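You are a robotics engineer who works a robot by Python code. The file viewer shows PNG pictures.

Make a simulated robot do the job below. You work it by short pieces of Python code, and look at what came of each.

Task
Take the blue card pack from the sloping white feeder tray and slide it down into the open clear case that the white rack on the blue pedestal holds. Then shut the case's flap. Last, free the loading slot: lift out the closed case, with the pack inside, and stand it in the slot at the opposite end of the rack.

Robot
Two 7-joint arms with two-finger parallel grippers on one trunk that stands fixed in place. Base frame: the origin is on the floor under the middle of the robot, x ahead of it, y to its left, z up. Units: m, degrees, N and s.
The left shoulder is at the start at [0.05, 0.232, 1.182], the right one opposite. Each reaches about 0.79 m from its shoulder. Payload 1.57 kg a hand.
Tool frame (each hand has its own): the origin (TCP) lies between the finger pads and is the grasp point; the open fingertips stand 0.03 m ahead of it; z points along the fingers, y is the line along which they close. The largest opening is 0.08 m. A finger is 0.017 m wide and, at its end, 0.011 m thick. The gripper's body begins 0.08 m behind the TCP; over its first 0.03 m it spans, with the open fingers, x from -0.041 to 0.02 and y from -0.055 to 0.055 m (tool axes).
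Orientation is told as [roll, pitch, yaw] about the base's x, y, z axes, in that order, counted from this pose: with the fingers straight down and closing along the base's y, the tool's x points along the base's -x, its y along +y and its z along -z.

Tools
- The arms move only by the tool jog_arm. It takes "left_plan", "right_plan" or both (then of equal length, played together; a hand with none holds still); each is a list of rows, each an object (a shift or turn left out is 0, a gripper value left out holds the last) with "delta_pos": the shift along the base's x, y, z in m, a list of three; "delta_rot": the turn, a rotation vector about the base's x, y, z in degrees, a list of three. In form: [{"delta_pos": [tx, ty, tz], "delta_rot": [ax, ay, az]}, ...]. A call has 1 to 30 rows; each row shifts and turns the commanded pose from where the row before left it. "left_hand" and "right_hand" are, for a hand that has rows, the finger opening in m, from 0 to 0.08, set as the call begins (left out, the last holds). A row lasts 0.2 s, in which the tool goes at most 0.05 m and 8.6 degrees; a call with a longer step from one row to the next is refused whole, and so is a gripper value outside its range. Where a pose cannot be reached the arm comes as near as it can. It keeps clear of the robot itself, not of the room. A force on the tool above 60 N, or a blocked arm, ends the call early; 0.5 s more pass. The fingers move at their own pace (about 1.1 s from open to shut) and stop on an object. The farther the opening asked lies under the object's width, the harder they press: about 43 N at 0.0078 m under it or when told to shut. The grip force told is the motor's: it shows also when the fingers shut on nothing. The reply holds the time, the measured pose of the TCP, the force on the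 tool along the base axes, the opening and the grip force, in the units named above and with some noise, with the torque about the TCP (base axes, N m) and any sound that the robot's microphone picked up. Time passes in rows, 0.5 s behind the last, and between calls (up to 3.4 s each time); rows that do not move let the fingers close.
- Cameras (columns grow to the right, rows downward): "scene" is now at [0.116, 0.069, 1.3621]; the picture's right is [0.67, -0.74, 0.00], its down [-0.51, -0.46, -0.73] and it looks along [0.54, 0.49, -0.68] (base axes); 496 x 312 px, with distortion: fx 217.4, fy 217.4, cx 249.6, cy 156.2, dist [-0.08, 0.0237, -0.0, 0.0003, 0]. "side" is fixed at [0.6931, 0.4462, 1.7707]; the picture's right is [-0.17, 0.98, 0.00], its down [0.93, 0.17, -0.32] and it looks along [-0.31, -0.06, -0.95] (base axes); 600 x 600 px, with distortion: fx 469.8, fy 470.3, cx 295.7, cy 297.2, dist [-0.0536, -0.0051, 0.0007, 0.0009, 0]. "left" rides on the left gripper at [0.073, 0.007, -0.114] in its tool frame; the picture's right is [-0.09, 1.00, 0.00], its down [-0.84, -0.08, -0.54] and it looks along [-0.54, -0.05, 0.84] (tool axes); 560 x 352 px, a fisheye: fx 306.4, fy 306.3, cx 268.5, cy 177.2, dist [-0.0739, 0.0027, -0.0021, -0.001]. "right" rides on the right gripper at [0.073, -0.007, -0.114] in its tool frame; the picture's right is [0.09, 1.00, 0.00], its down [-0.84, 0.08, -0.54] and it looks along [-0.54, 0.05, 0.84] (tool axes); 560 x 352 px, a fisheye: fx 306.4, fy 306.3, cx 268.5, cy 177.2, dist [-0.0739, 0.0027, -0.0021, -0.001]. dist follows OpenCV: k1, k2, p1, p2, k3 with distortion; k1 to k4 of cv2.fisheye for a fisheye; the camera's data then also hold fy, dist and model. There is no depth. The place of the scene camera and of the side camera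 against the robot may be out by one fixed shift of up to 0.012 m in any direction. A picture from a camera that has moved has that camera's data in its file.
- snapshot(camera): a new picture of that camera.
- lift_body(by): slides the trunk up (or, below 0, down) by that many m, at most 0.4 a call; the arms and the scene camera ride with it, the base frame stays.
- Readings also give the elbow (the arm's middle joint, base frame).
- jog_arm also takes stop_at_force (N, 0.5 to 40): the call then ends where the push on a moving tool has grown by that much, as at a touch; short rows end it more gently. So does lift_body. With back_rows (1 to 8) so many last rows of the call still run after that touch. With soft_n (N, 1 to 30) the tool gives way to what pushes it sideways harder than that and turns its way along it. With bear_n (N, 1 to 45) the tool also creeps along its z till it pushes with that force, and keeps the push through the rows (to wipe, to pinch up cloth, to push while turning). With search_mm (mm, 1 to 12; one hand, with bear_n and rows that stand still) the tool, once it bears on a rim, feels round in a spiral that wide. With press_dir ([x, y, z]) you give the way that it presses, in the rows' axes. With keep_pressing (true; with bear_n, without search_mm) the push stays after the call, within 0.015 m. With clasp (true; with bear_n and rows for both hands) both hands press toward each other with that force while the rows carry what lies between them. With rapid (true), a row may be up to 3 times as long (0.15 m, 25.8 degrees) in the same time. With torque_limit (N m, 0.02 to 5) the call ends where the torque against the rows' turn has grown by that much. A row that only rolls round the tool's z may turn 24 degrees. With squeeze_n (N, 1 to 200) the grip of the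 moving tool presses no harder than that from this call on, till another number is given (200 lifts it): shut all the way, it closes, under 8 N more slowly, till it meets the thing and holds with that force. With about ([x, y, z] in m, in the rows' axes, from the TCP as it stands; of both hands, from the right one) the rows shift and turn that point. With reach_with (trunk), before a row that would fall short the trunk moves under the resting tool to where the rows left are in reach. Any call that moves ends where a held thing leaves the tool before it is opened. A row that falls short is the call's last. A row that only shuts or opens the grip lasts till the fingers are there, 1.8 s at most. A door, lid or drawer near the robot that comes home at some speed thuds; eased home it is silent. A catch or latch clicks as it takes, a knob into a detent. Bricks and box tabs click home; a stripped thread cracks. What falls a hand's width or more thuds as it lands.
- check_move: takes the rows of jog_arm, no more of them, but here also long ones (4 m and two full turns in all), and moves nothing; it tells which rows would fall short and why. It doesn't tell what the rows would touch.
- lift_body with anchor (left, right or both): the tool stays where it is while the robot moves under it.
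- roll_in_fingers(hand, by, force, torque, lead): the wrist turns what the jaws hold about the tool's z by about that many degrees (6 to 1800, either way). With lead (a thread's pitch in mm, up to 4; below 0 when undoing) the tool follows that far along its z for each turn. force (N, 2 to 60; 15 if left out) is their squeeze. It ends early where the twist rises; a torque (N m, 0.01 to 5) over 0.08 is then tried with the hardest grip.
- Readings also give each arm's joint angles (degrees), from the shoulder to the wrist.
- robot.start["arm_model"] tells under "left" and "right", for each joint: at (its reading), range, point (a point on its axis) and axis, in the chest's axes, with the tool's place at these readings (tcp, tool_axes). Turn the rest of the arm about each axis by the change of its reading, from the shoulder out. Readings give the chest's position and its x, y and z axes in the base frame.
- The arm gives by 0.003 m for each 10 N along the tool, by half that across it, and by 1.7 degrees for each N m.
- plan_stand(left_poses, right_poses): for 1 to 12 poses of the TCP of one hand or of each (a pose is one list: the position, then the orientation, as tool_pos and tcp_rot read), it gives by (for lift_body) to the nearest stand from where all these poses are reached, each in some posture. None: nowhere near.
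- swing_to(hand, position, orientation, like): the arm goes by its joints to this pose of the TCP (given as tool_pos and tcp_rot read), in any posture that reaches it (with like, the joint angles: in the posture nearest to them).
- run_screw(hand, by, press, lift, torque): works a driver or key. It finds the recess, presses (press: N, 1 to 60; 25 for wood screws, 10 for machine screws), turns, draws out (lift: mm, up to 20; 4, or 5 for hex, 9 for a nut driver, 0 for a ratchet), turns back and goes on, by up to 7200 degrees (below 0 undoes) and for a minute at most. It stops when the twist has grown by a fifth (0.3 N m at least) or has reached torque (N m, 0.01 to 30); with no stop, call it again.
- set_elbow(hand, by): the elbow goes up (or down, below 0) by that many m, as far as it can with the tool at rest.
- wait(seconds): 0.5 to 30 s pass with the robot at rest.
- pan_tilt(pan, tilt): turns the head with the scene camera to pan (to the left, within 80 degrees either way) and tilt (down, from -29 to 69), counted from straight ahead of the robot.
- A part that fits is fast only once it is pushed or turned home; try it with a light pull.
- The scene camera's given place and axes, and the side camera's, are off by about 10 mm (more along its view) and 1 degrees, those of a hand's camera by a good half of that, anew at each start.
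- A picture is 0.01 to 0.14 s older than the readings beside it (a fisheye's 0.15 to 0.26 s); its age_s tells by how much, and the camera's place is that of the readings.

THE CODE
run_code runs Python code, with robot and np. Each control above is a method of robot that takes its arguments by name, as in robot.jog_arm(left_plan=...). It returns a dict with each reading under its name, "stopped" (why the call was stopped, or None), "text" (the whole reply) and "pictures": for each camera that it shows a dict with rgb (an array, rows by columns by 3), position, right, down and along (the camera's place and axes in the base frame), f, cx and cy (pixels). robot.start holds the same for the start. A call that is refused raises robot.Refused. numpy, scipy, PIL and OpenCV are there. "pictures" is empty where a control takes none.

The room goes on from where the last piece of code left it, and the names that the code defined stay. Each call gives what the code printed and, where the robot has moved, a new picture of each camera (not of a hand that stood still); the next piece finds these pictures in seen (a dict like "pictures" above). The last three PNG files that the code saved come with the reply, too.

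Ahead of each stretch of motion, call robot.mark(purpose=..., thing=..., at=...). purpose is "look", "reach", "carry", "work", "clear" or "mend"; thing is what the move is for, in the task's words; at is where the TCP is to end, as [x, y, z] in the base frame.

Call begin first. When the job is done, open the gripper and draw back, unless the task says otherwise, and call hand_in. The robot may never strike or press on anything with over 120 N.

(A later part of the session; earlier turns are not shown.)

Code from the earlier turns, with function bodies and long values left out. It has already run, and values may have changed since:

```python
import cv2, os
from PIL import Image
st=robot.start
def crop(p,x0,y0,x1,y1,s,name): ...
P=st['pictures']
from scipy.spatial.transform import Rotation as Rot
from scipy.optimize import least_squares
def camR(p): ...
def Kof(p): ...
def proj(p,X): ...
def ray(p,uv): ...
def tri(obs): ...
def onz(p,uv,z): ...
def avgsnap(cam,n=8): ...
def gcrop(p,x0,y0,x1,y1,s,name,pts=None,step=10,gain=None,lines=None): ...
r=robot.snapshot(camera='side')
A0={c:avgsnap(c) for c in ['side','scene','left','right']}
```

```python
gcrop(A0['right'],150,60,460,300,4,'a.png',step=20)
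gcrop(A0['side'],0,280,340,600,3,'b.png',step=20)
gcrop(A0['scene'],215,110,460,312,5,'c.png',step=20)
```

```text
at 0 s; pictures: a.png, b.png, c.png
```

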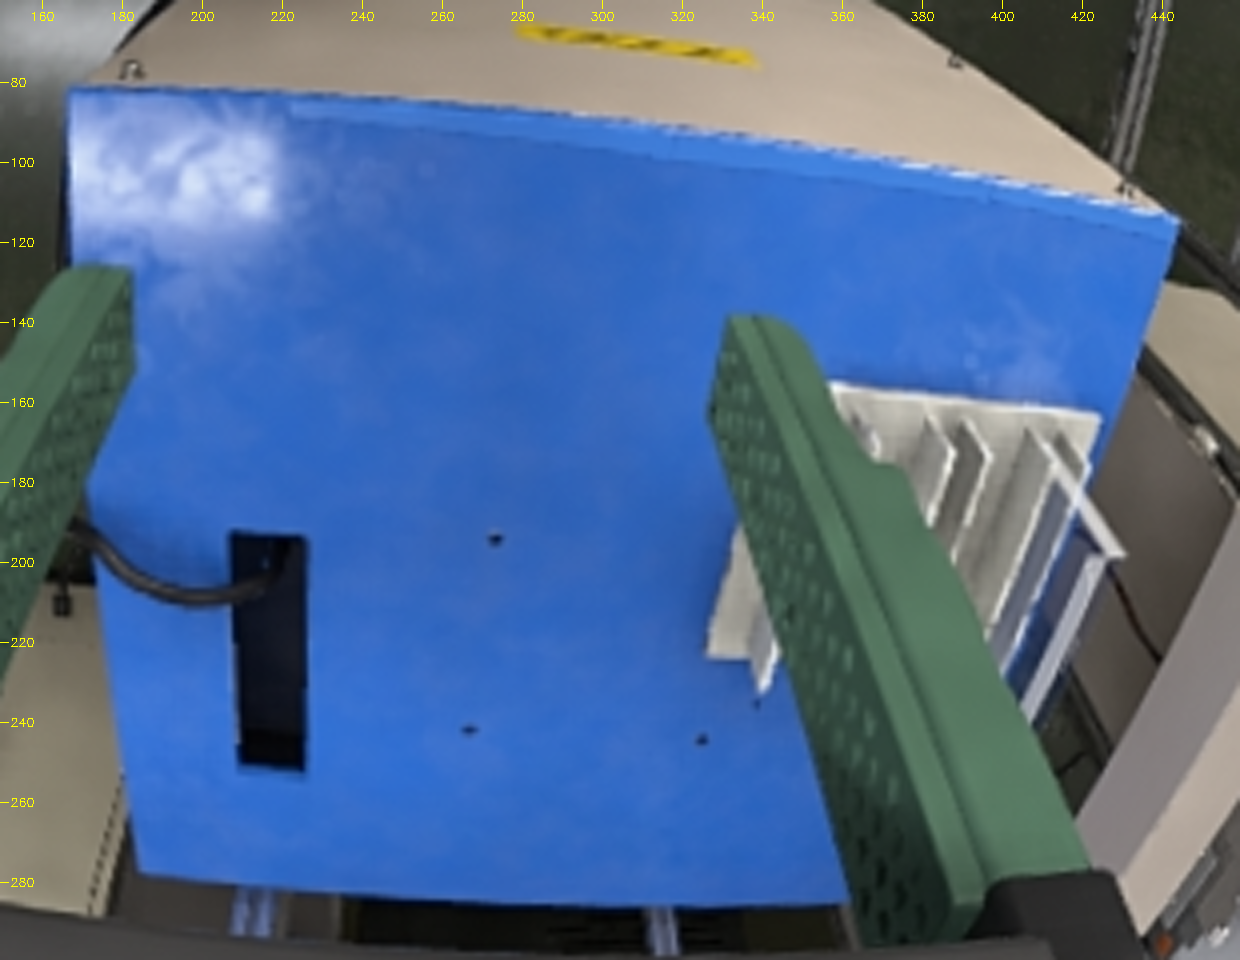

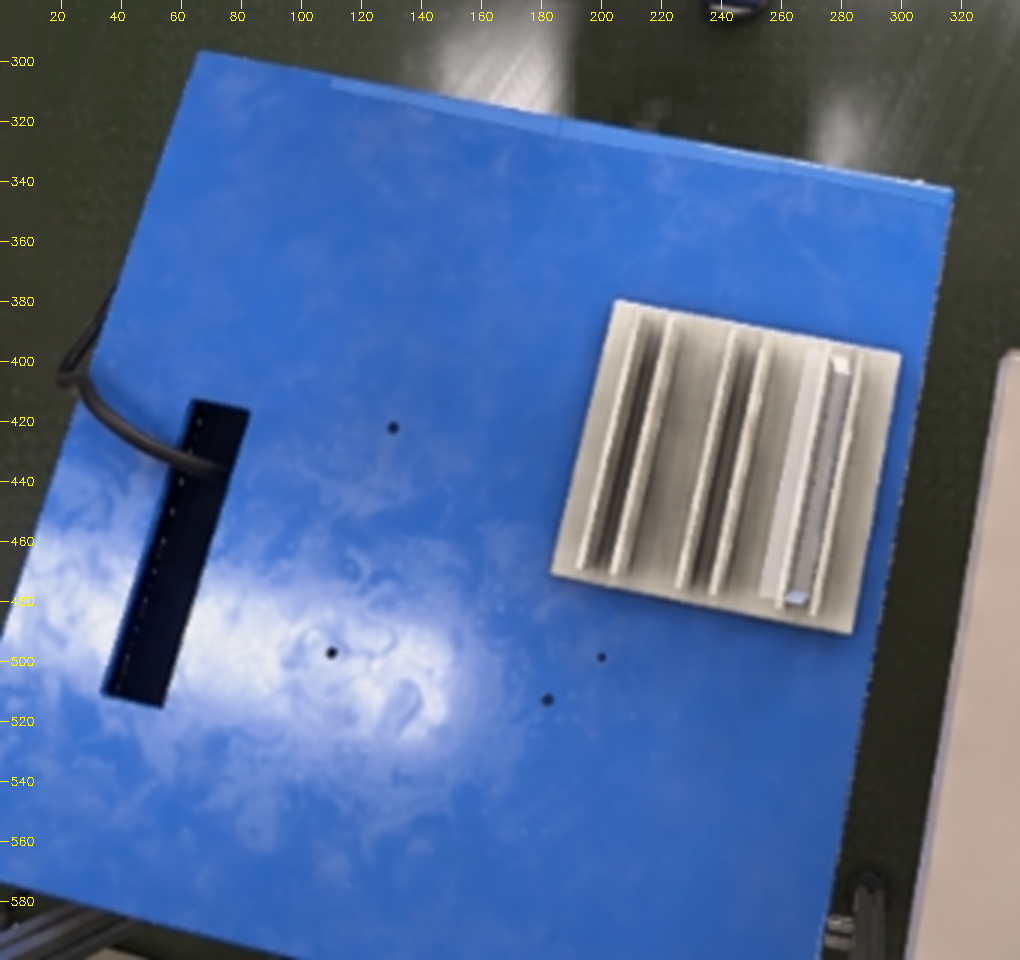

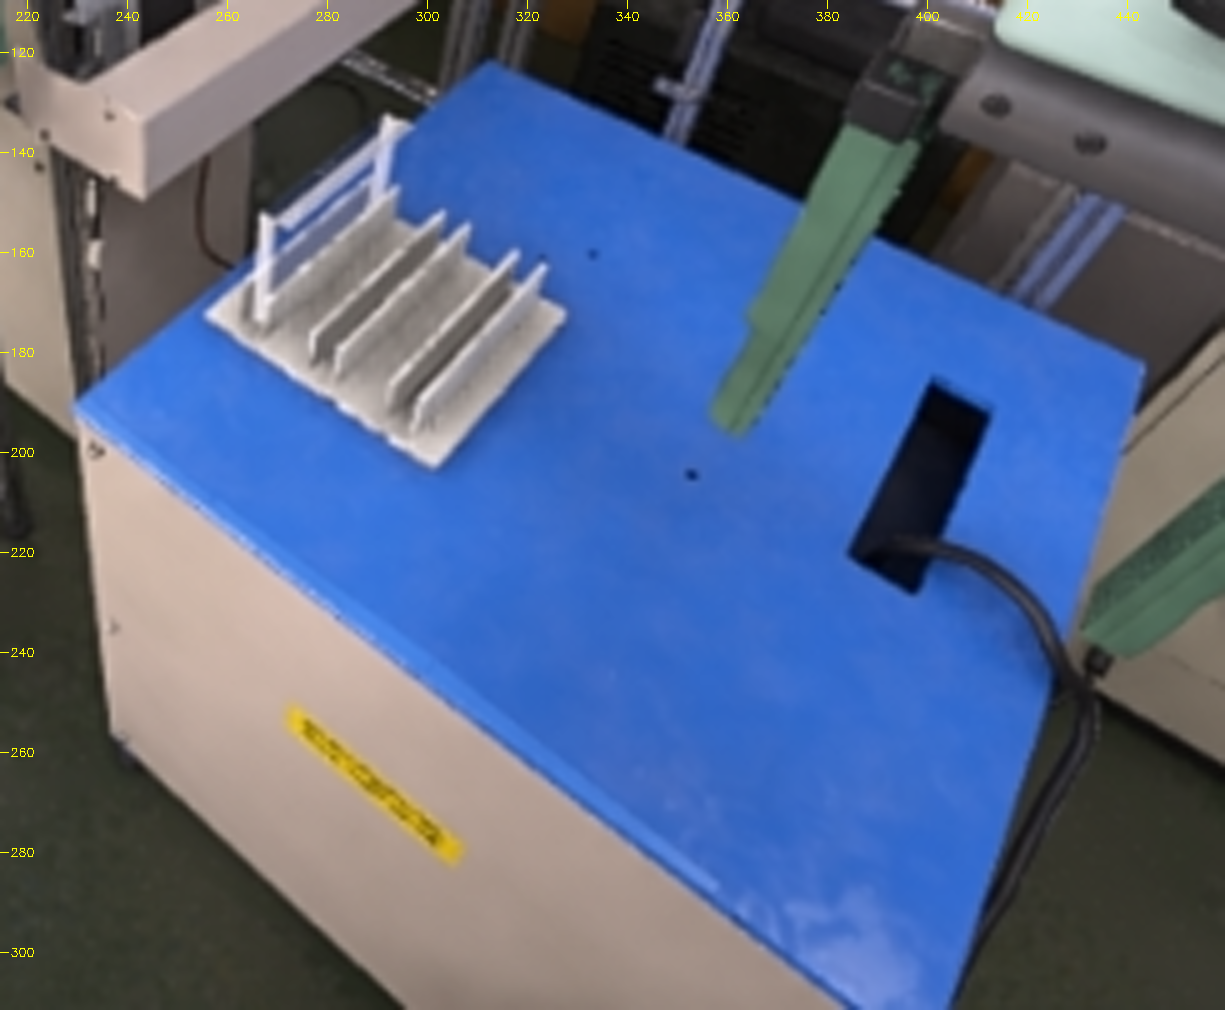

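```python
def cp(x0,y0,s): return lambda a,b:np.array([x0+(a+.5)/s-.5,y0+(b+.5)/s-.5])
OBS={}
def add(cam,f,d):
    for k,v in d.items(): OBS.setdefault(k,{})[cam]=f(*v)
add('side',cp(0,280,3),dict(pNR=(199,50),pNL=(954,189),hA=(393,428),hB=(332,653),hC=(547,700),hD=(601,657),sNR=(192,399),sNL=(251,410),sFL=(163,709),sFR=(101,694),rNR=(615,300),rNL=(901,355),rFL=(852,634),rFR=(552,572)))
add('scene',cp(215,110,5),dict(pNL=(76,408),pFR=(1145,362),hA=(692,474),hC=(593,254),hD=(541,259),sNL=(848,553),sNR=(915,596),sFR=(993,408),sFL=(934,377),rNL=(205,314),rNR=(436,466),rFR=(567,313)))
add('right',cp(150,60,4),dict(pNR=(68,89),pNL=(1180,222),pFR=(139,872),hA=(495,540),hB=(470,730),hC=(702,740),hD=(757,703),sNR=(230,531),sNL=(307,535),sFL=(306,772),sFR=(238,768),rNL=(1100,414),rFR=(707,657)))
add('left',cp(180,145,8),dict(rNL=(806,76),rFL=(858,680),rFR=(135,730),hC=(251,893),hD=(321,815)))
add('left',cp(420,0,8),dict(bNR=(138,46),bNL=(457,114),bFL=(526,855),bFR=(223,860),kFR=(181,905),kFL=(600,892)))
add('side',cp(415,245,10),dict(bNR=(164,167),bNL=(538,241),bFL=(565,822),bFR=(165,742),kNR=(112,123),kFR=(117,768),kFL=(683,873)))
add('scene',cp(90,75,9),dict(bNR=(503,705),bNL=(416,628),bFL=(686,407),bFR=(786,469),kNR=(508,738),kFR=(810,465),kFL=(678,384),tNR=(358,838),tNL=(60,530),tFR=(1040,268)))
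add('side',cp(400,220,5),dict(tNR=(163,90),tNL=(875,237),tFR=(160,852)))
add('left',cp(400,0,5),dict(tFR=(217,1020)))
add('left',cp(180,145,8),dict(cNtL=(683,459),cFtL=(748,941),fN=(549,460),fF=(632,962)))
add('side',cp(240,385,10),dict(fN=(289,105),fF=(130,937)))
add('scene',cp(245,125,11),dict(cNtL=(243,300),cFtL=(517,84),fN=(303,342),fF=(582,115)))
add('right',cp(310,140,7),dict(cNtL=(852,412)))
def adj(p,d):
    q=dict(p); R=camR(p)@Rot.from_rotvec(d[3:]).as_matrix().T
    q['position']=p['position']+d[:3]; q['right'],q['down'],q['along']=R; return q
cams=['side','scene','left','right']; names=list(OBS)
X0=np.array([tri([(A0[c],uv) for c,uv in OBS[n].items()])[0] for n in names])
flat=[i for i,n in enumerate(names) if n[0] in 'phs' and n not in('pNL','pNR')]
def res(x):
    C={c:adj(A0[c],x[6*i:6*i+6]) for i,c in enumerate(cams)}; X=x[24:].reshape(-1,3); r=[]
    for n,Xi in zip(names,X):
        for c,uv in OBS[n].items(): r+=list((proj(C[c],Xi)[0]-uv)/0.4)
    for i,c in enumerate(cams):
        sp,sr=(0.010,0.012) if i<2 else (0.004,0.007)
        r+=list(x[6*i:6*i+3]/sp)+list(x[6*i+3:6*i+6]/sr)
    r+=list((X[flat,2]-X[flat,2].mean())/0.001)
    return np.array(r)
s=least_squares(res,np.r_[np.zeros(24),X0.ravel()],loss='soft_l1',x_scale=0.01)
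C0={c:adj(A0[c],s.x[6*i:6*i+6]) for i,c in enumerate(cams)}
D0={c:s.x[6*i:6*i+6] for i,c in enumerate(cams)}
np.set_printoptions(precision=4,suppress=True,linewidth=150)
for c in cams: print(c,D0[c][:3],np.degrees(D0[c][3:]))
PT=dict(zip(names,s.x[24:].reshape(-1,3)))
for n,x0 in zip(names,X0): print(n,PT[n],x0,{c:np.round(proj(C0[c],PT[n])[0]-uv,1).tolist() for c,uv in OBS[n].items()})
```

```text
side [-0.0028  0.0048  0.0024] [-0.2223 -0.4449  0.3616]
scene [ 0.0011 -0.0116 -0.0058] [-0.7988  0.2965 -0.1342]
left [ 0.001  -0.0006 -0.0014] [ 0.1641 -0.1921 -0.3222]
right [-0.0008  0.0012  0.002 ] [ 0.1637 -0.2936  0.1578]
pNR [ 0.4416 -0.1762  0.6928] [ 0.435  -0.1738  0.6984] {'side': [-0.0, 0.0], 'right': [0.0, -0.0]}
pNL [0.4431 0.4516 0.6883] [0.4407 0.4541 0.6994] {'side': [-0.3, 0.2], 'scene': [-0.8, -0.5], 'right': [-0.0, -0.2]}
hA [0.701  0.0688 0.6926] [0.692  0.0764 0.7075] {'side': [-0.1, 0.2], 'scene': [0.0, -0.1], 'right': [0.0, -0.4]}
hB [0.8625 0.0685 0.6926] [0.8548 0.0659 0.692 ] {'side': [-0.0, 0.1], 'right': [-0.0, -0.2]}
hC [0.8621 0.23   0.6924] [0.8521 0.235  0.704 ] {'side': [0.1, 0.0], 'scene': [-0.0, 0.1], 'right': [-0.1, -0.1], 'left': [-0.0, 0.1]}
hD [0.8263 0.2614 0.6919] [0.8171 0.266  0.7029] {'side': [0.2, -0.1], 'scene': [0.1, -0.0], 'right': [-0.1, 0.3], 'left': [-0.1, 0.0]}
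sNR [ 0.7102 -0.0901  0.6925] [ 0.6997 -0.0789  0.7083] {'side': [0.1, 0.1], 'scene': [0.1, -0.2], 'right': [-0.1, -0.3]}
sNL [ 0.7092 -0.0428  0.6926] [ 0.699  -0.0325  0.7095] {'side': [-0.2, 0.1], 'scene': [-0.3, 0.5], 'right': [0.1, 0.0]}
sFL [ 0.9241 -0.0435  0.6916] [ 0.9107 -0.0345  0.7043] {'side': [-0.0, -0.2], 'scene': [-0.3, -0.2], 'right': [-0.2, 0.9]}
sFR [ 0.9242 -0.0919  0.6917] [ 0.91   -0.0811  0.7056] {'side': [0.1, -0.2], 'scene': [0.4, -0.0], 'right': [0.1, 0.4]}
rNR [0.5766 0.2127 0.6986] [0.5699 0.225  0.7262] {'side': [0.0, -0.0], 'scene': [0.1, 0.0]}
rNL [0.5766 0.4344 0.6935] [0.5711 0.4365 0.7061] {'side': [0.1, -0.1], 'scene': [-0.2, 0.4], 'right': [-0.1, 0.1], 'left': [0.1, 0.2]}
rFL [0.7773 0.4348 0.6972] [0.7711 0.4352 0.7007] {'side': [-0.1, -0.0], 'left': [0.1, -0.0]}
rFR [0.7766 0.2137 0.7009] [0.7682 0.2187 0.7115] {'side': [-0.3, 0.1], 'scene': [-0.1, -0.5], 'right': [0.1, -0.3], 'left': [-0.0, -0.1]}
pFR [ 1.0633 -0.1797  0.6923] [ 0.593  -0.0553  1.0335] {'scene': [0.2, 0.2], 'right': [0.2, 0.1]}
bNR [0.2733 0.6547 0.8743] [0.2721 0.6517 0.8951] {'left': [-0.0, -0.0], 'side': [0.2, -0.1], 'scene': [0.6, -0.0]}
bNL [0.2722 0.735  0.8662] [0.2715 0.7306 0.8857] {'left': [-0.2, 0.1], 'side': [0.0, 0.0], 'scene': [-0.4, -0.1]}
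bFL [0.407  0.738  0.8982] [0.4032 0.7346 0.9159] {'left': [0.1, 0.1], 'side': [-0.1, 0.1], 'scene': [-0.2, 0.2]}
bFR [0.407  0.6584 0.9056] [0.4026 0.6564 0.9238] {'left': [0.1, 0.0], 'side': [0.0, -0.1], 'scene': [0.3, 0.1]}
kFR [0.4142 0.6494 0.9075] [0.4094 0.6478 0.926 ] {'left': [0.1, 0.0], 'side': [0.1, -0.1], 'scene': [0.8, 0.2]}
kFL [0.4134 0.7612 0.8979] [0.4103 0.7574 0.9143] {'left': [0.1, -0.1], 'side': [-0.3, 0.3], 'scene': [-1.1, -0.2]}
kNR [0.2646 0.6432 0.8714] [0.2659 0.644  0.8943] {'side': [-0.1, 0.1], 'scene': [-0.3, -0.1]}
tNR [0.2075 0.6572 0.8525] [0.2096 0.6581 0.8762] {'scene': [0.2, 0.1], 'side': [0.1, -0.1]}
tNL [0.2054 0.9825 0.8245] [0.2083 0.977  0.851 ] {'scene': [-0.1, -0.0], 'side': [-0.0, 0.0]}
tFR [0.5459 0.667  0.9306] [0.5391 0.6659 0.9464] {'scene': [0.3, 0.1], 'side': [0.6, -0.2], 'left': [-0.2, 0.1]}
cNtL [0.5978 0.4021 0.816 ] [0.5929 0.406  0.8239] {'left': [-0.0, -0.4], 'scene': [0.1, -0.0], 'right': [0.0, 0.6]}
cFtL [0.7589 0.4019 0.8139] [0.7256 0.4062 0.8496] {'left': [0.0, 0.2], 'scene': [-0.2, 0.4]}
fN [0.5955 0.3735 0.8169] [0.5864 0.3797 0.837 ] {'left': [-0.1, -0.0], 'side': [0.4, -0.0], 'scene': [0.4, -0.1]}
fF [0.756  0.3729 0.8203] [0.7447 0.3789 0.8382] {'left': [0.2, -0.2], 'side': [-0.6, 0.0], 'scene': [-0.2, -0.4]}
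at 0 s; pictures: none, as the robot has not moved
```

```python
gcrop(A0['scene'],100,90,230,260,6,'a.png')
gcrop(A0['side'],385,235,470,450,5,'b.png')
gcrop(A0['left'],335,0,470,215,5,'c.png')
B=np.array([PT[k] for k in ['bNR','bNL','bFL','bFR']])
ex=(B[2]+B[3]-B[0]-B[1]); ex/=np.linalg.norm(ex)
ey=(B[1]+B[2]-B[0]-B[3]); print(np.degrees(np.arccos(ex@ey/np.linalg.norm(ey)))); ey-=ex*(ex@ey); ey/=np.linalg.norm(ey)
en=np.cross(ex,ey); print(ex,ey,en)
T=np.array([PT[k] for k in ['tNR','tNL','tFR']])
tx=T[2]-T[0];tx/=np.linalg.norm(tx); ty=T[1]-T[0]; ty/=np.linalg.norm(ty); print(tx,ty,np.cross(tx,ty),tx@ty)
Fr=np.array([ex,ey,en]); o=B.mean(0)
for k in ['bNR','bNL','bFL','bFR','kNR','kFR','kFL','tNR','tNL','tFR']: print(k,Fr@(PT[k]-o))
print(o)
```

```text
90.23579579955096
[0.9731 0.0243 0.2293] [-0.0023  0.9954 -0.0956] [-0.2305  0.0925  0.9687]
[0.974  0.0281 0.225 ] [-0.0066  0.9963 -0.0857] [-0.2265  0.082   0.9705] 0.0022916625051801775
bNR [-0.0685 -0.0403  0.0001]
bNL [-0.0694  0.0403 -0.0001]
bFL [0.0691 0.04   0.0001]
bFR [ 0.0688 -0.04   -0.0001]
kNR [-0.0779 -0.0515 -0.0019]
kFR [ 0.0761 -0.0491 -0.0008]
kFL [0.0759 0.063  0.0005]
tNR [-0.1375 -0.0356 -0.0057]
tNL [-0.138   0.2908 -0.0022]
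tFR [ 0.21   -0.0341 -0.0071]
[0.3399 0.6965 0.8861]
at 0 s; pictures: a.png, b.png, c.png
```

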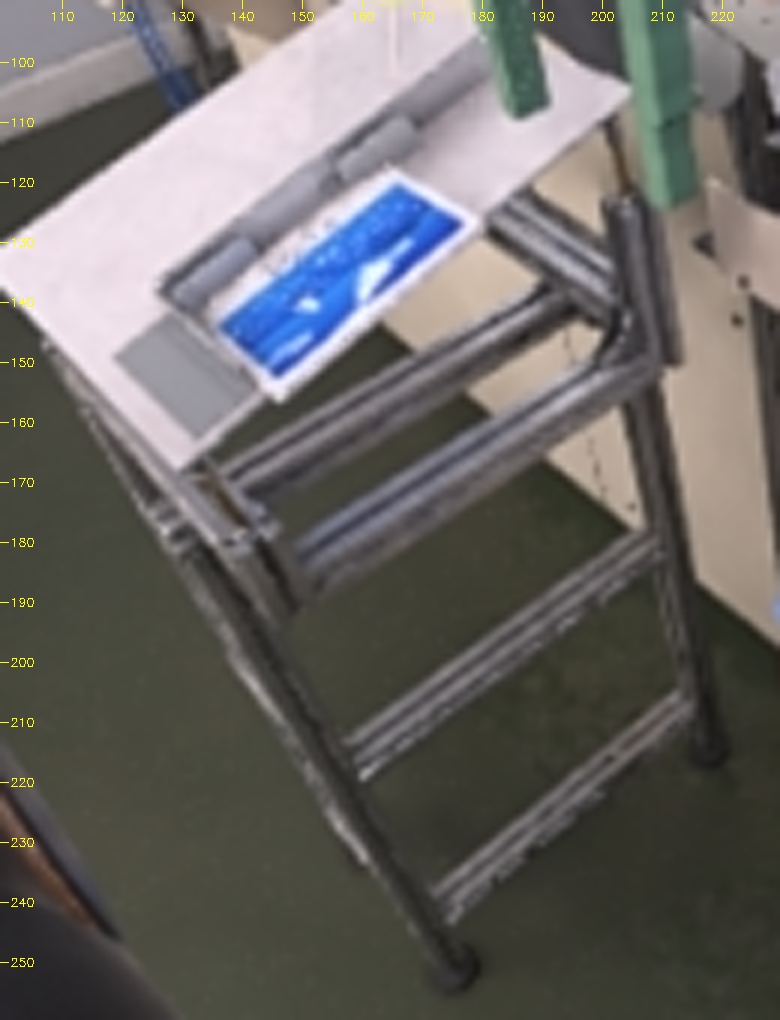

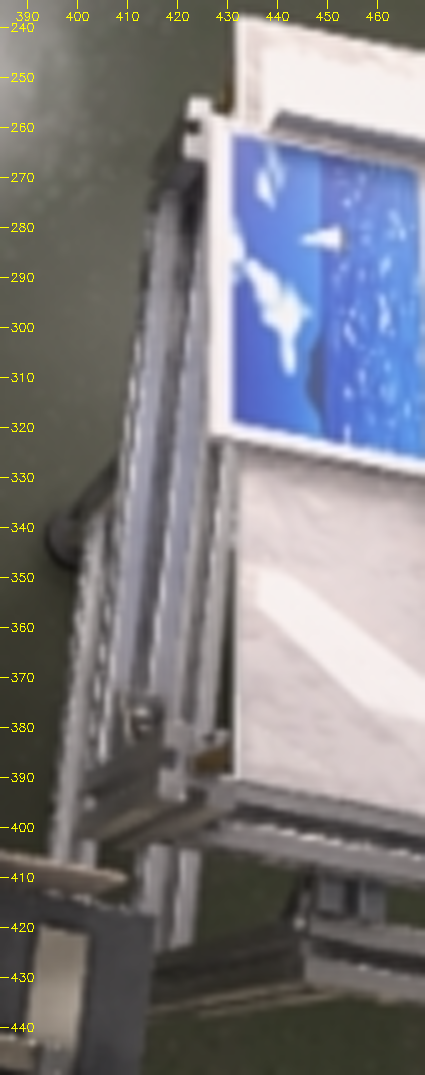

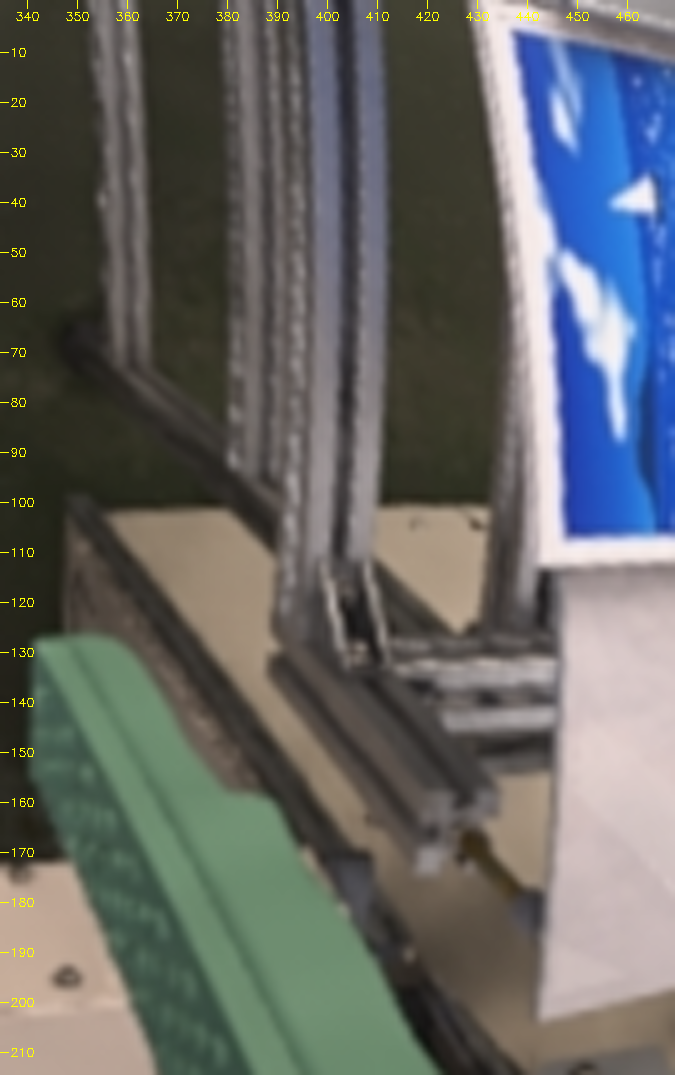

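```python
print('post near',tri([(C0['side'],(425,260)),(C0['scene'],(142,178))]))
print('post far',tri([(C0['side'],(421,388)),(C0['scene'],(204,124)),(C0['left'],(425,165))]))
R0=np.diag([-1.,1,-1])
def rpy2R(r): return Rot.from_euler('xyz',r,degrees=True).as_matrix()@R0
def R2rpy(R): return Rot.from_matrix(R@R0.T).as_euler('xyz',degrees=True)
def Rax(axis,deg): 
    a=np.array(axis,float); return Rot.from_rotvec(a/np.linalg.norm(a)*np.radians(deg)).as_matrix()
def pose_of(r,h='left'): return np.array(r[h+'_tool_pos'],float),rpy2R(r[h+'_tcp_rot'])
def rows_from(poses):
    out=[]
    for (p0,Ra),(p1,Rb) in zip(poses[:-1],poses[1:]):
        out.append({'delta_pos':[float(v) for v in p1-p0],'delta_rot':[float(v) for v in np.degrees(Rot.from_matrix(Rb@Ra.T).as_rotvec())]})
    return out
def Rgrasp(a,ex,ey):
    a=np.radians(a); z=np.sin(a)*ex+np.cos(a)*ey; x=-np.cos(a)*ex+np.sin(a)*ey; return np.c_[x,np.cross(z,x),z]
cur=pose_of(st)
for a in (15,20,25):
  for off in (0,-0.02):
    Rg=Rgrasp(a,ex,ey); tip=o+ex*off+ey*(-0.050+0.010)-en*0.003; pg=tip-0.03*Rg[:,2]
    Ri=Rgrasp(a,np.array([1.,0,0]),np.array([0,0,-1.])); tipi=np.array([0.678+off,0.394,0.82]); pi_=tipi-0.03*Ri[:,2]
    L=[list(pg)+list(R2rpy(Rg)),list(pi_)+list(R2rpy(Ri)),list(pi_+[0,0,0.125])+list(R2rpy(Ri))]
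    print(a,off,np.round(L[0],3),robot.plan_stand(left_poses=[[float(v) for v in l] for l in L]))
```

```text
post near (array([0.2285, 0.6624, 0.7794]), [array([ 0.2, -0.2]), array([0.2, 0. ])])
post far (array([0.5299, 0.6689, 0.8478]), [array([ 1.5, -0.8]), array([ 0.7, -0. ]), array([-0.6, -0.2])])
15 0 [  0.333   0.627   0.888  88.048 -14.253 -13.981] {'stopped': None, 'text': 'by: None', 'by': None, 'pictures': {}}
15 -0.02 [  0.314   0.627   0.883  88.048 -14.253 -13.981] {'stopped': None, 'text': 'by: None', 'by': None, 'pictures': {}}
20 0 [  0.331   0.628   0.887  89.324 -14.367 -19.14 ] {'stopped': None, 'text': 'by: None', 'by': None, 'pictures': {}}
20 -0.02 [  0.311   0.628   0.883  89.324 -14.367 -19.14 ] {'stopped': None, 'text': 'by: None', 'by': None, 'pictures': {}}
25 0 [  0.328   0.629   0.887  90.605 -14.371 -24.302] {'stopped': None, 'text': 'by: None', 'by': None, 'pictures': {}}
25 -0.02 [  0.309   0.629   0.882  90.605 -14.371 -24.302] {'stopped': None, 'text': 'by: -0.1', 'by': -0.1, 'pictures': {}}
at 0 s; pictures: scene, side
```

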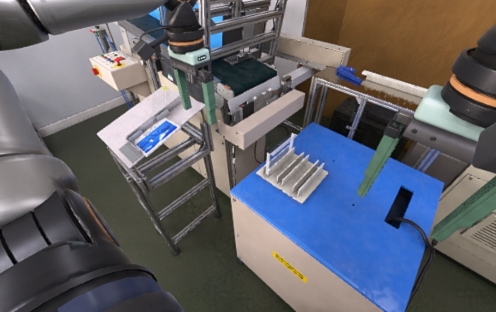

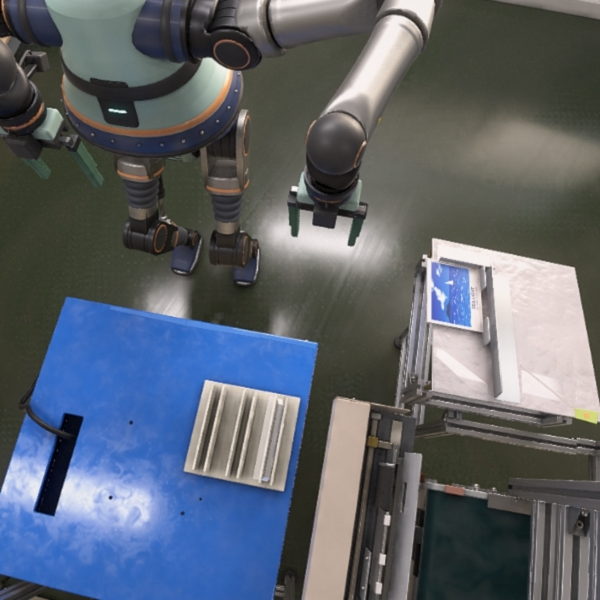

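```python
AM=st['arm_model']['left']
def fk(q,cz=1.1815,full=False,AM=AM):
    R=np.eye(3);t=np.zeros(3);pts=[]
    for i in range(7):
        p=np.array(AM['point'][i]);a=np.array(AM['axis'][i]);a=a/np.linalg.norm(a)
        pts.append(R@p+t+[0,0,cz])
        Ri=Rot.from_rotvec(a*np.radians(q[i]-AM['at'][i])).as_matrix()
        t=R@(p-Ri@p)+t;R=R@Ri
    P_=R@np.array(AM['tcp'])+t+[0,0,cz]; Rt=R@np.array(AM['tool_axes']).T
    return (P_,Rt,np.array(pts)) if full else (P_,Rt)
lo,hi=np.array(AM['range']).T
def ik(p,R,q0,cz=1.1815,w=0.002):
    def f(q):
        P_,Rt=fk(q,cz); return np.r_[(P_-p)*1000,np.degrees(Rot.from_matrix(Rt@R.T).as_rotvec())*3,(q-q0)*w]
    s=least_squares(f,np.clip(q0,lo+1.01,hi-1.01),bounds=(lo+1,hi-1)); return s.x,np.linalg.norm(s.fun[:6])
q0=np.array(st['left_joint angles'])
for e in (2,10,20,30,40,50):
    q=q0.copy();q[3]=e;pts=fk(q,full=True)[2];print(e,np.linalg.norm(pts[5]-pts[1]))
def PS(L): return robot.plan_stand(left_poses=[[float(v) for v in list(p)+list(R2rpy(R))] for p,R in L])['by']
for a in (20,25,30,35):
  for off in (0,-0.02,-0.035):
    Rg=Rgrasp(a,ex,ey); tip=o+ex*off+ey*(-0.050+0.010)-en*0.003; pg=tip-0.03*Rg[:,2]
    Ri=Rgrasp(a,np.array([1.,0,0]),np.array([0,0,-1.])); tipi=np.array([0.678+off,0.394,0.82]); pi_=tipi-0.03*Ri[:,2]
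    w=pi_-0.21*Ri[:,2]
    print(a,off,PS([(pg,Rg)]),PS([(pi_,Ri)]),PS([(pi_+[0,0,0.125],Ri)]),w,np.linalg.norm(w-[0.05,0.232,1.1]))
```

```text
2 0.5800320976934923
10 0.5807048568155341
20 0.5775693360158677
30 0.5700393764902582
40 0.5581723347309414
50 0.5420586087412728
20 0 0.0 None None [0.5959 0.394  1.0455] 0.5720443687007891
20 -0.02 0.0 -0.1 0.0 [0.5759 0.394  1.0455] 0.5529901926238934
20 -0.035 0.0 -0.1 0.0 [0.5609 0.394  1.0455] 0.5387445574390107
25 0 0.0 None 0.0 [0.5766 0.394  1.0375] 0.5544602642238285
25 -0.02 0.0 -0.1 0.0 [0.5566 0.394  1.0375] 0.5355028663936996
25 -0.035 0.0 -0.1 0.0 [0.5416 0.394  1.0375] 0.5213359486937397
30 0 0.0 -0.1 0.0 [0.558  0.394  1.0278] 0.5380652244211398
30 -0.02 0.0 -0.1 0.0 [0.538  0.394  1.0278] 0.5192246004682093
30 -0.035 0.0 -0.1 0.0 [0.523  0.394  1.0278] 0.5051526360728721
35 0 0.0 -0.1 0.0 [0.5403 0.394  1.0166] 0.5231014091683373
35 -0.02 0.0 -0.1 0.0 [0.5203 0.394  1.0166] 0.5044020401057774
35 -0.035 0.0 -0.1 0.0 [0.5053 0.394  1.0166] 0.4904448678542756
at 0 s; pictures: scene, side
```

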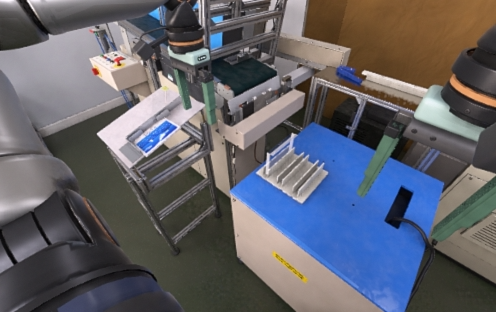

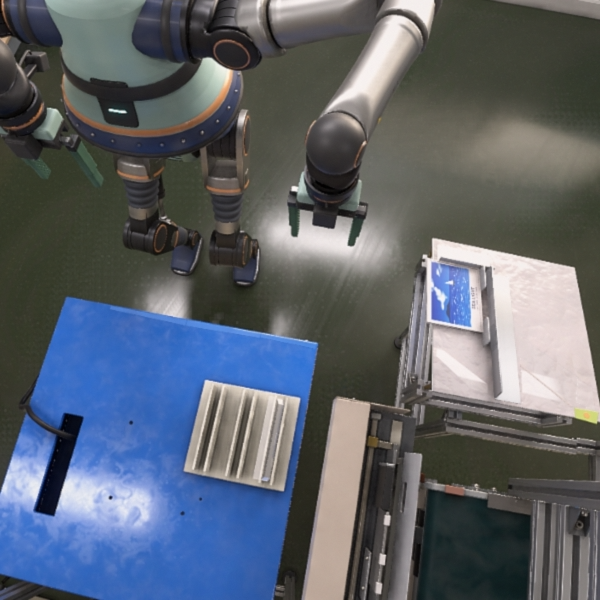

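```python
from scipy.spatial.transform import Slerp
from scipy.interpolate import PchipInterpolator, CubicSpline
def path(wps,vmax=0.035,wmax=7.0,n=None,ease=True):
    # smooth path through waypoints (p,R); returns poses
    Ps=np.array([w[0] for w in wps]); Rs=Rot.from_matrix(np.array([w[1] for w in wps]))
    seg=[max(np.linalg.norm(Ps[i+1]-Ps[i])/vmax,np.degrees((Rs[i+1]*Rs[i].inv()).magnitude())/wmax,1e-3) for i in range(len(wps)-1)]
    t=np.r_[0,np.cumsum(seg)]; T=t[-1]
    fp=PchipInterpolator(t,Ps) if len(wps)>2 else (lambda s:np.array([np.interp(s,t,Ps[:,k]) for k in range(3)]).T)
    fr=Slerp(t,Rs)
    if n is None: n=int(np.ceil(T))+(2 if ease else 0)
    w=np.ones(n)
    if ease and n>=5: w[0]=w[-1]=0.35; w[1]=w[-2]=0.75
    elif ease and n>=3: w[0]=w[-1]=0.6
    s=np.clip(np.r_[0,np.cumsum(w)]/w.sum()*T,0,T)
    return list(zip(fp(s),fr(s).as_matrix()))
def mx(rows): return len(rows),round(max(np.linalg.norm(r['delta_pos']) for r in rows),4),round(max(np.linalg.norm(r['delta_rot']) for r in rows),2)
AG=22;OFF=-0.022
Rg=Rgrasp(AG,ex,ey); tipg=o+ex*OFF+ey*(-0.050+0.009)-en*0.003; pg=tipg-0.03*Rg[:,2]
ppre=pg-0.045*ey
print(pg,ppre,R2rpy(Rg))
mid=(np.array([0.335,0.515,0.975]),Slerp([0,1],Rot.from_matrix([cur[1],Rg]))(0.6).as_matrix())
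ps=path([cur,mid,(ppre,Rg)]); rows=rows_from(ps); print(mx(rows))
print(robot.check_move(left_plan=rows))
Ri=Rgrasp(AG,np.array([1.,0,0]),np.array([0,0,-1.])); pi_=np.array([0.678+OFF,0.394,0.82])-0.03*Ri[:,2]
full=ps+path([(ppre,Rg),(pg,Rg)],ease=False)[1:]
rows2=rows_from(full)+rows_from([(pg,Rg),(pg-0.05*ey+0.05*en,Rg),(np.array([0.45,0.5,1.03]),Slerp([0,1],Rot.from_matrix([Rg,Ri]))(0.6).as_matrix()),(pi_+[0,0,0.15],Ri)])
print(len(rows2),robot.check_move(left_plan=rows2))
q=q0.copy()
for p,R in full:
    q,e=ik(p,R,q,w=0.05); print(np.round(q),round(e,2),fk(q,full=True)[2][3])
```

```text
[0.3084 0.6269 0.8822] [0.3085 0.5821 0.8865] [ 89.8361 -14.3821 -21.2049]
(15, np.float64(0.0219), np.float64(6.82))
{'stopped': None, 'text': 'every row is in reach', 'every row is in reach': '', 'pictures': {}}
20 {'stopped': None, 'text': 'every row is in reach', 'every row is in reach': '', 'pictures': {}}
[ -3. 115.  12. 103. 116. -92.  17.] 0.0 [0.0774 0.4966 1.3095]
[ -3. 115.  11. 105. 114. -91.  18.] 0.01 [0.0755 0.4975 1.3081]
[ -1. 114.   8. 109. 108. -89.  20.] 0.02 [0.0718 0.4993 1.3051]
[  1. 114.   4. 114.  99. -86.  24.] 0.02 [0.0681 0.5009 1.3021]
[  2. 114.  -1. 119.  90. -83.  29.] 0.02 [0.0663 0.5017 1.3006]
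[  1. 114.  -5. 124.  81. -81.  34.] 0.02 [0.0677 0.502  1.2996]
[ -2. 114.  -8. 128.  70. -81.  41.] 0.02 [0.073  0.5029 1.2967]
[ -6. 113. -10. 131.  59. -82.  48.] 0.03 [0.0819 0.5049 1.2896]
[-14. 111. -10. 132.  47. -85.  54.] 0.03 [0.0934 0.5079 1.2772]
[-24. 109.  -7. 132.  35. -89.  60.] 0.04 [0.107  0.5106 1.261 ]
[-38. 110.  -3. 130.  26. -93.  67.] 0.06 [0.1254 0.5099 1.2468]
[-52. 112.   2. 127.  19. -97.  75.] 0.05 [0.1505 0.5046 1.2339]
[-65. 121.   2. 122.  18. -99.  88.] 0.43 [0.1972 0.4837 1.228 ]
[-65. 116.  -0. 120.  10. -99.  86.] 20.66 [0.1752 0.4969 1.2178]
[-65. 108.  -0. 119.   0. -98.  81.] 35.13 [0.1423 0.5117 1.2024]
[-65. 105.  -0. 118.  -5. -98.  79.] 41.63 [0.126  0.517  1.1948]
[-65. 103.  -0. 114.  -7. -95.  78.] 37.71 [0.1166 0.5195 1.1904]
[-65. 101.  -0. 110.  -8. -92.  78.] 34.67 [0.1094 0.5212 1.1871]
at 0 s; pictures: scene, side
```

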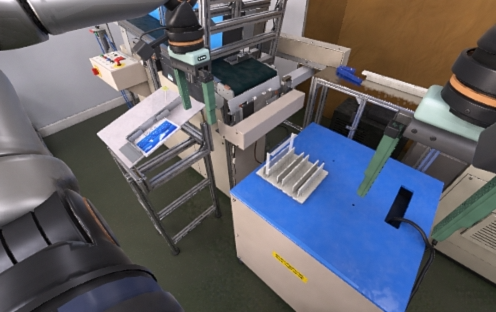

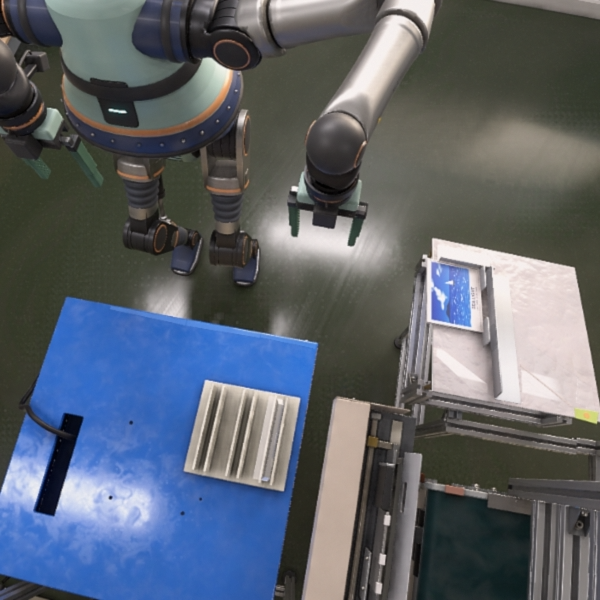

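```python
LOG=[]
def show(r):
    print('stopped:',r['stopped'])
    for k in ['time_s','left_tool_pos','left_tcp_rot','left_contact_force','left_moment','left_width','left_grip_force','left_joint angles','left_elbow','chest position']:
        if k in r: print(' ',k,r[k])
    ex_=[l for l in r['text'].split('\n') if not any(l.startswith(s) for s in('left_','right_','time_s','chest','trunk','head'))]
    print(' ',ex_)
robot.mark(purpose='reach',thing='blue card pack',at=[float(v) for v in pg])
r=robot.jog_arm(left_plan=rows,left_hand=0.04); show(r); LOG.append(r)
cmd=(ppre.copy(),Rg.copy())
print(ppre,R2rpy(Rg))
```

```text
stopped: None
  time_s 3.9
  left_tool_pos [0.3083, 0.5814, 0.8862]
  left_tcp_rot [89.9, -14.5, -21.1]
  left_contact_force [0.5, -0.8, -0.1]
  left_moment [0.01, 0.01, 0.01]
  left_width 0.0399
  left_grip_force 0.1
  left_joint angles [-19.1, 63.9, -25.6, 106.1, -38.2, -97.9, 46.2]
  left_elbow [0.0207, 0.4946, 1.0461]
  chest position [0.0001, -0.0002, 1.182]
  ["left joints allow a turn about the tool's z of: [230.0, -160.0]"]
[0.3085 0.5821 0.8865] [ 89.8361 -14.3821 -21.2049]
at 4 s; pictures: scene, left, side
```

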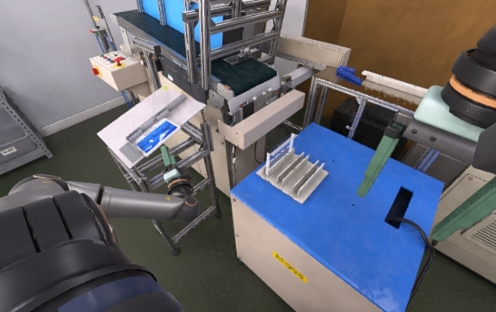

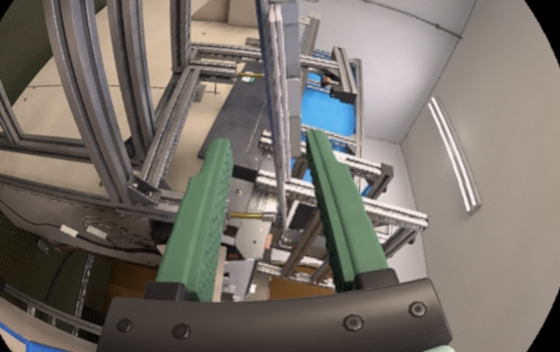

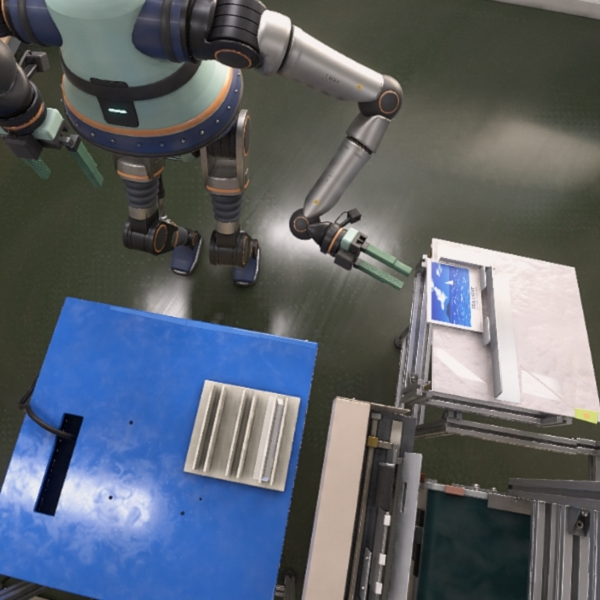

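```python
def still(n=10,h='left'):
    return None
A1={c:avgsnap(c) for c in ['side','scene','left']}
T1=pose_of(r); T0=pose_of(st)
print(A1['left']['position'],A1['scene']['position'],A1['scene']['along'])
def handcam(p,D=None):
    # apply the fitted mount error (given in the start pose's base axes) to a later picture
    Rs=camR(A0['left']); Rn=camR(p); M=Rn.T@Rs
    D=D0['left'] if D is None else D
    return adj(p,np.r_[M@D[:3],M@D[3:]])
def tipc(T,w,sgn):
    p,R=T; return [p+R@np.array([sx*0.0085,sgn*(w/2+t),0.03]) for sx,t in((1,0),(-1,0),(-1,0.011),(1,0.011),(1,0))]
def packbox(o,ex,ey,en,th=0.007):
    c=[o+ex*a+ey*b for a,b in((-0.076,-0.05),(0.076,-0.05),(0.076,0.062),(-0.076,0.062),(-0.076,-0.05))]
    return c,[x-en*th for x in c]
def dens(L,n=12): return np.concatenate([np.linspace(a,b,n) for a,b in zip(L[:-1],L[1:])])
cl=handcam(A1['left']); cs=adj(A1['side'],D0['side']); cc=adj(A1['scene'],D0['scene'])
Ls=[tipc(T1,0.04,1),tipc(T1,0.04,-1),*packbox(o,ex,ey,en)]
gcrop(cl,195,0,345,240,5,'a.png',lines=[proj(cl,dens(L)) for L in Ls])
gcrop(cl,230,0,330,130,9,'b.png')
gcrop(cs,345,230,450,335,9,'c.png',lines=[proj(cs,dens(L)) for L in Ls])
```

```text
[0.1998 0.5012 0.8738] [0.116  0.0691 1.3625] [ 0.5411  0.4915 -0.6824]
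at 4 s; pictures: a.png, b.png, c.png
```

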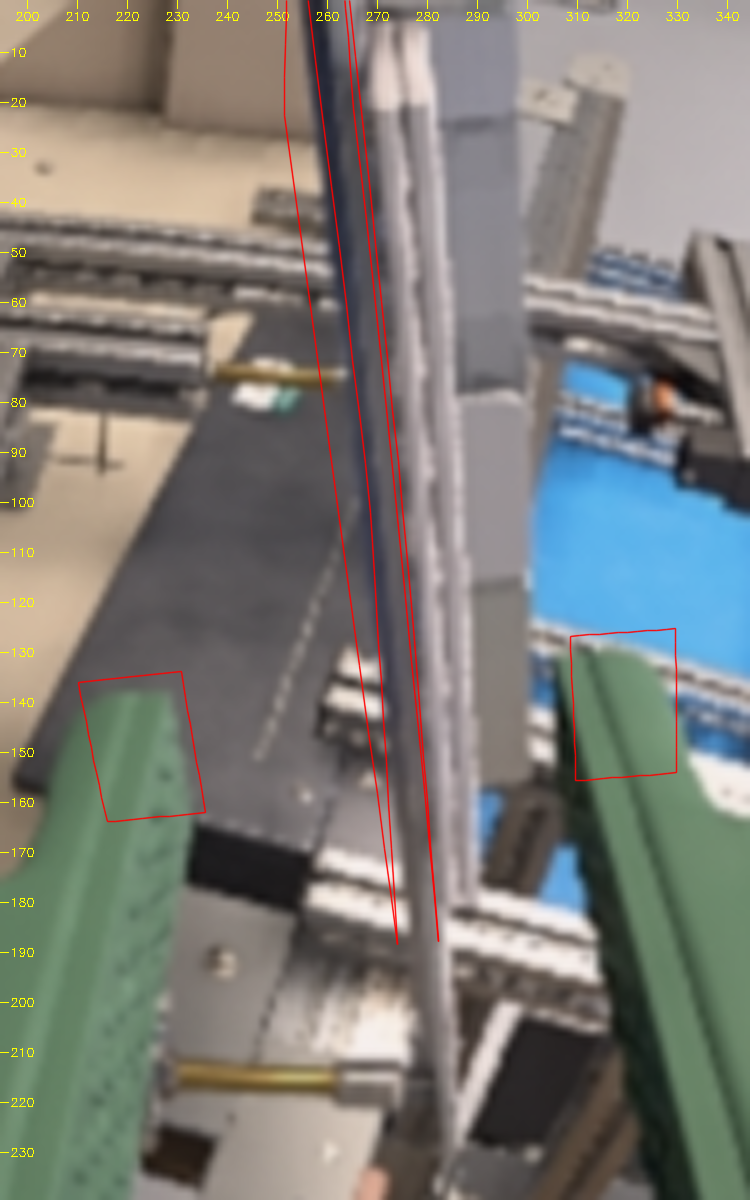

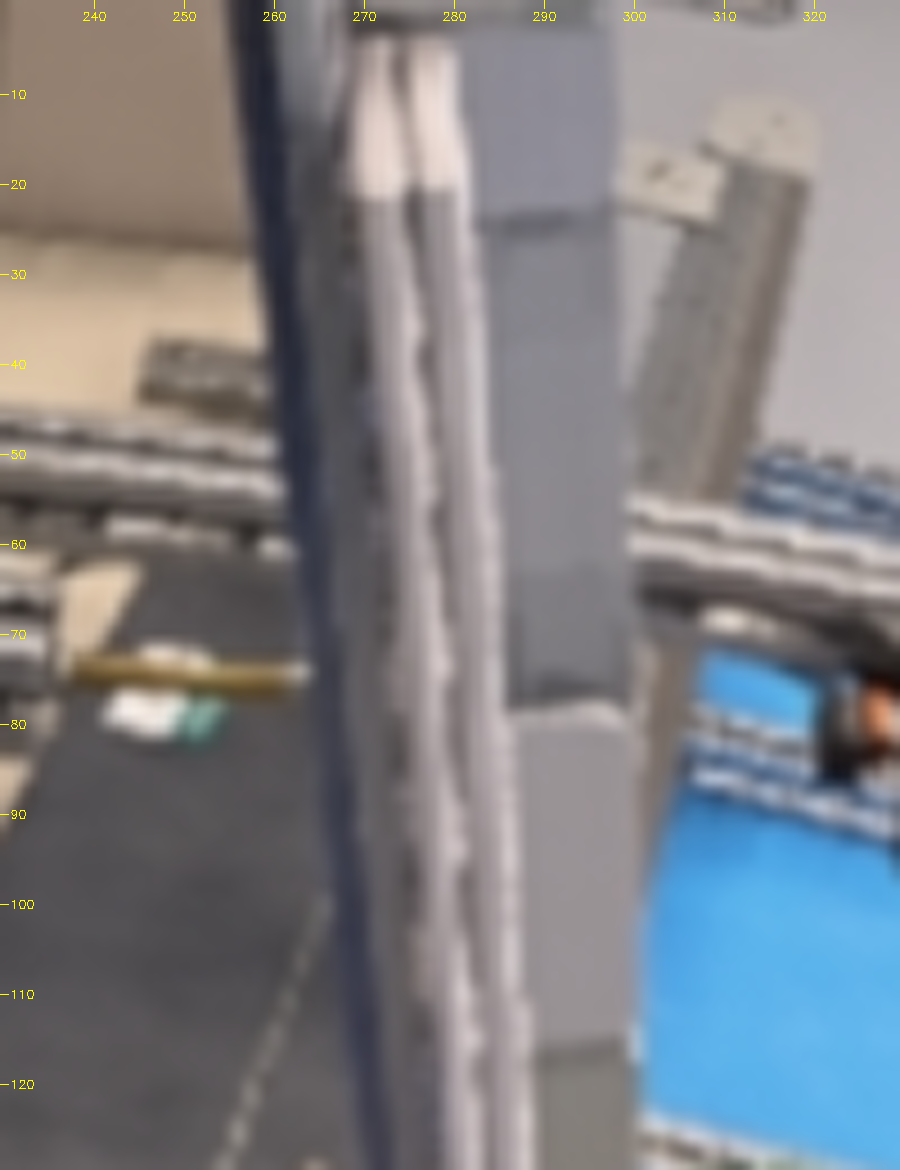

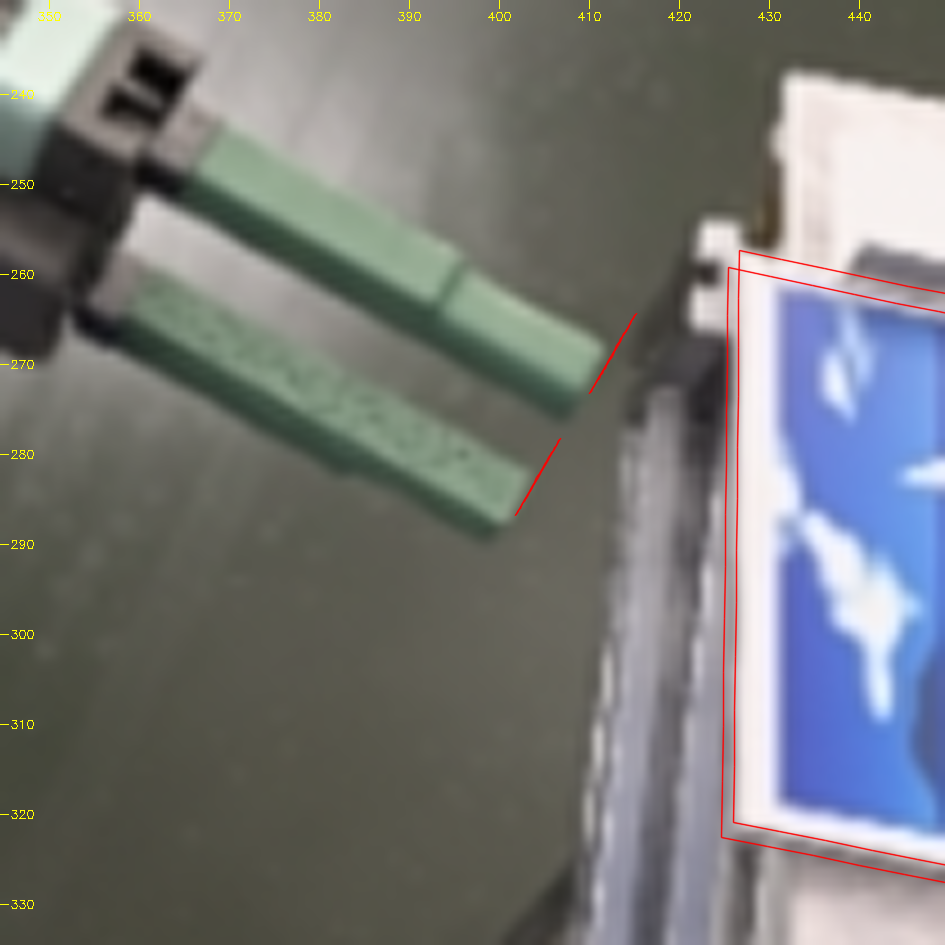

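```python
def panel(items,name):
    ims=[]
    for it in items:
        gcrop(*it[:6],'/tmp/_t.png',**(it[6] if len(it)>6 else {})); ims.append(np.array(Image.open('/tmp/_t.png')))
    H=max(i.shape[0] for i in ims)
    Image.fromarray(np.concatenate([np.pad(i,((0,H-i.shape[0]),(0,0),(0,0))) for i in ims],1)).save(name)
def tl(c,T,w): return dict(lines=[proj(c,dens(tipc(T,w,s))) for s in (1,-1)])
T0r=pose_of(st,'right')
panel([(C0['side'],280,195,380,255,10,tl(C0['side'],T0,0.08))],'a.png')
panel([(C0['scene'],170,85,225,135,10,tl(C0['scene'],T0,0.08)),(cc,145,130,195,190,10,tl(cc,T1,0.04))],'b.png')
panel([(cl,200,120,345,250,8)],'c.png')
```

```text
at 4 s; pictures: b.png, _t.png, c.png
```

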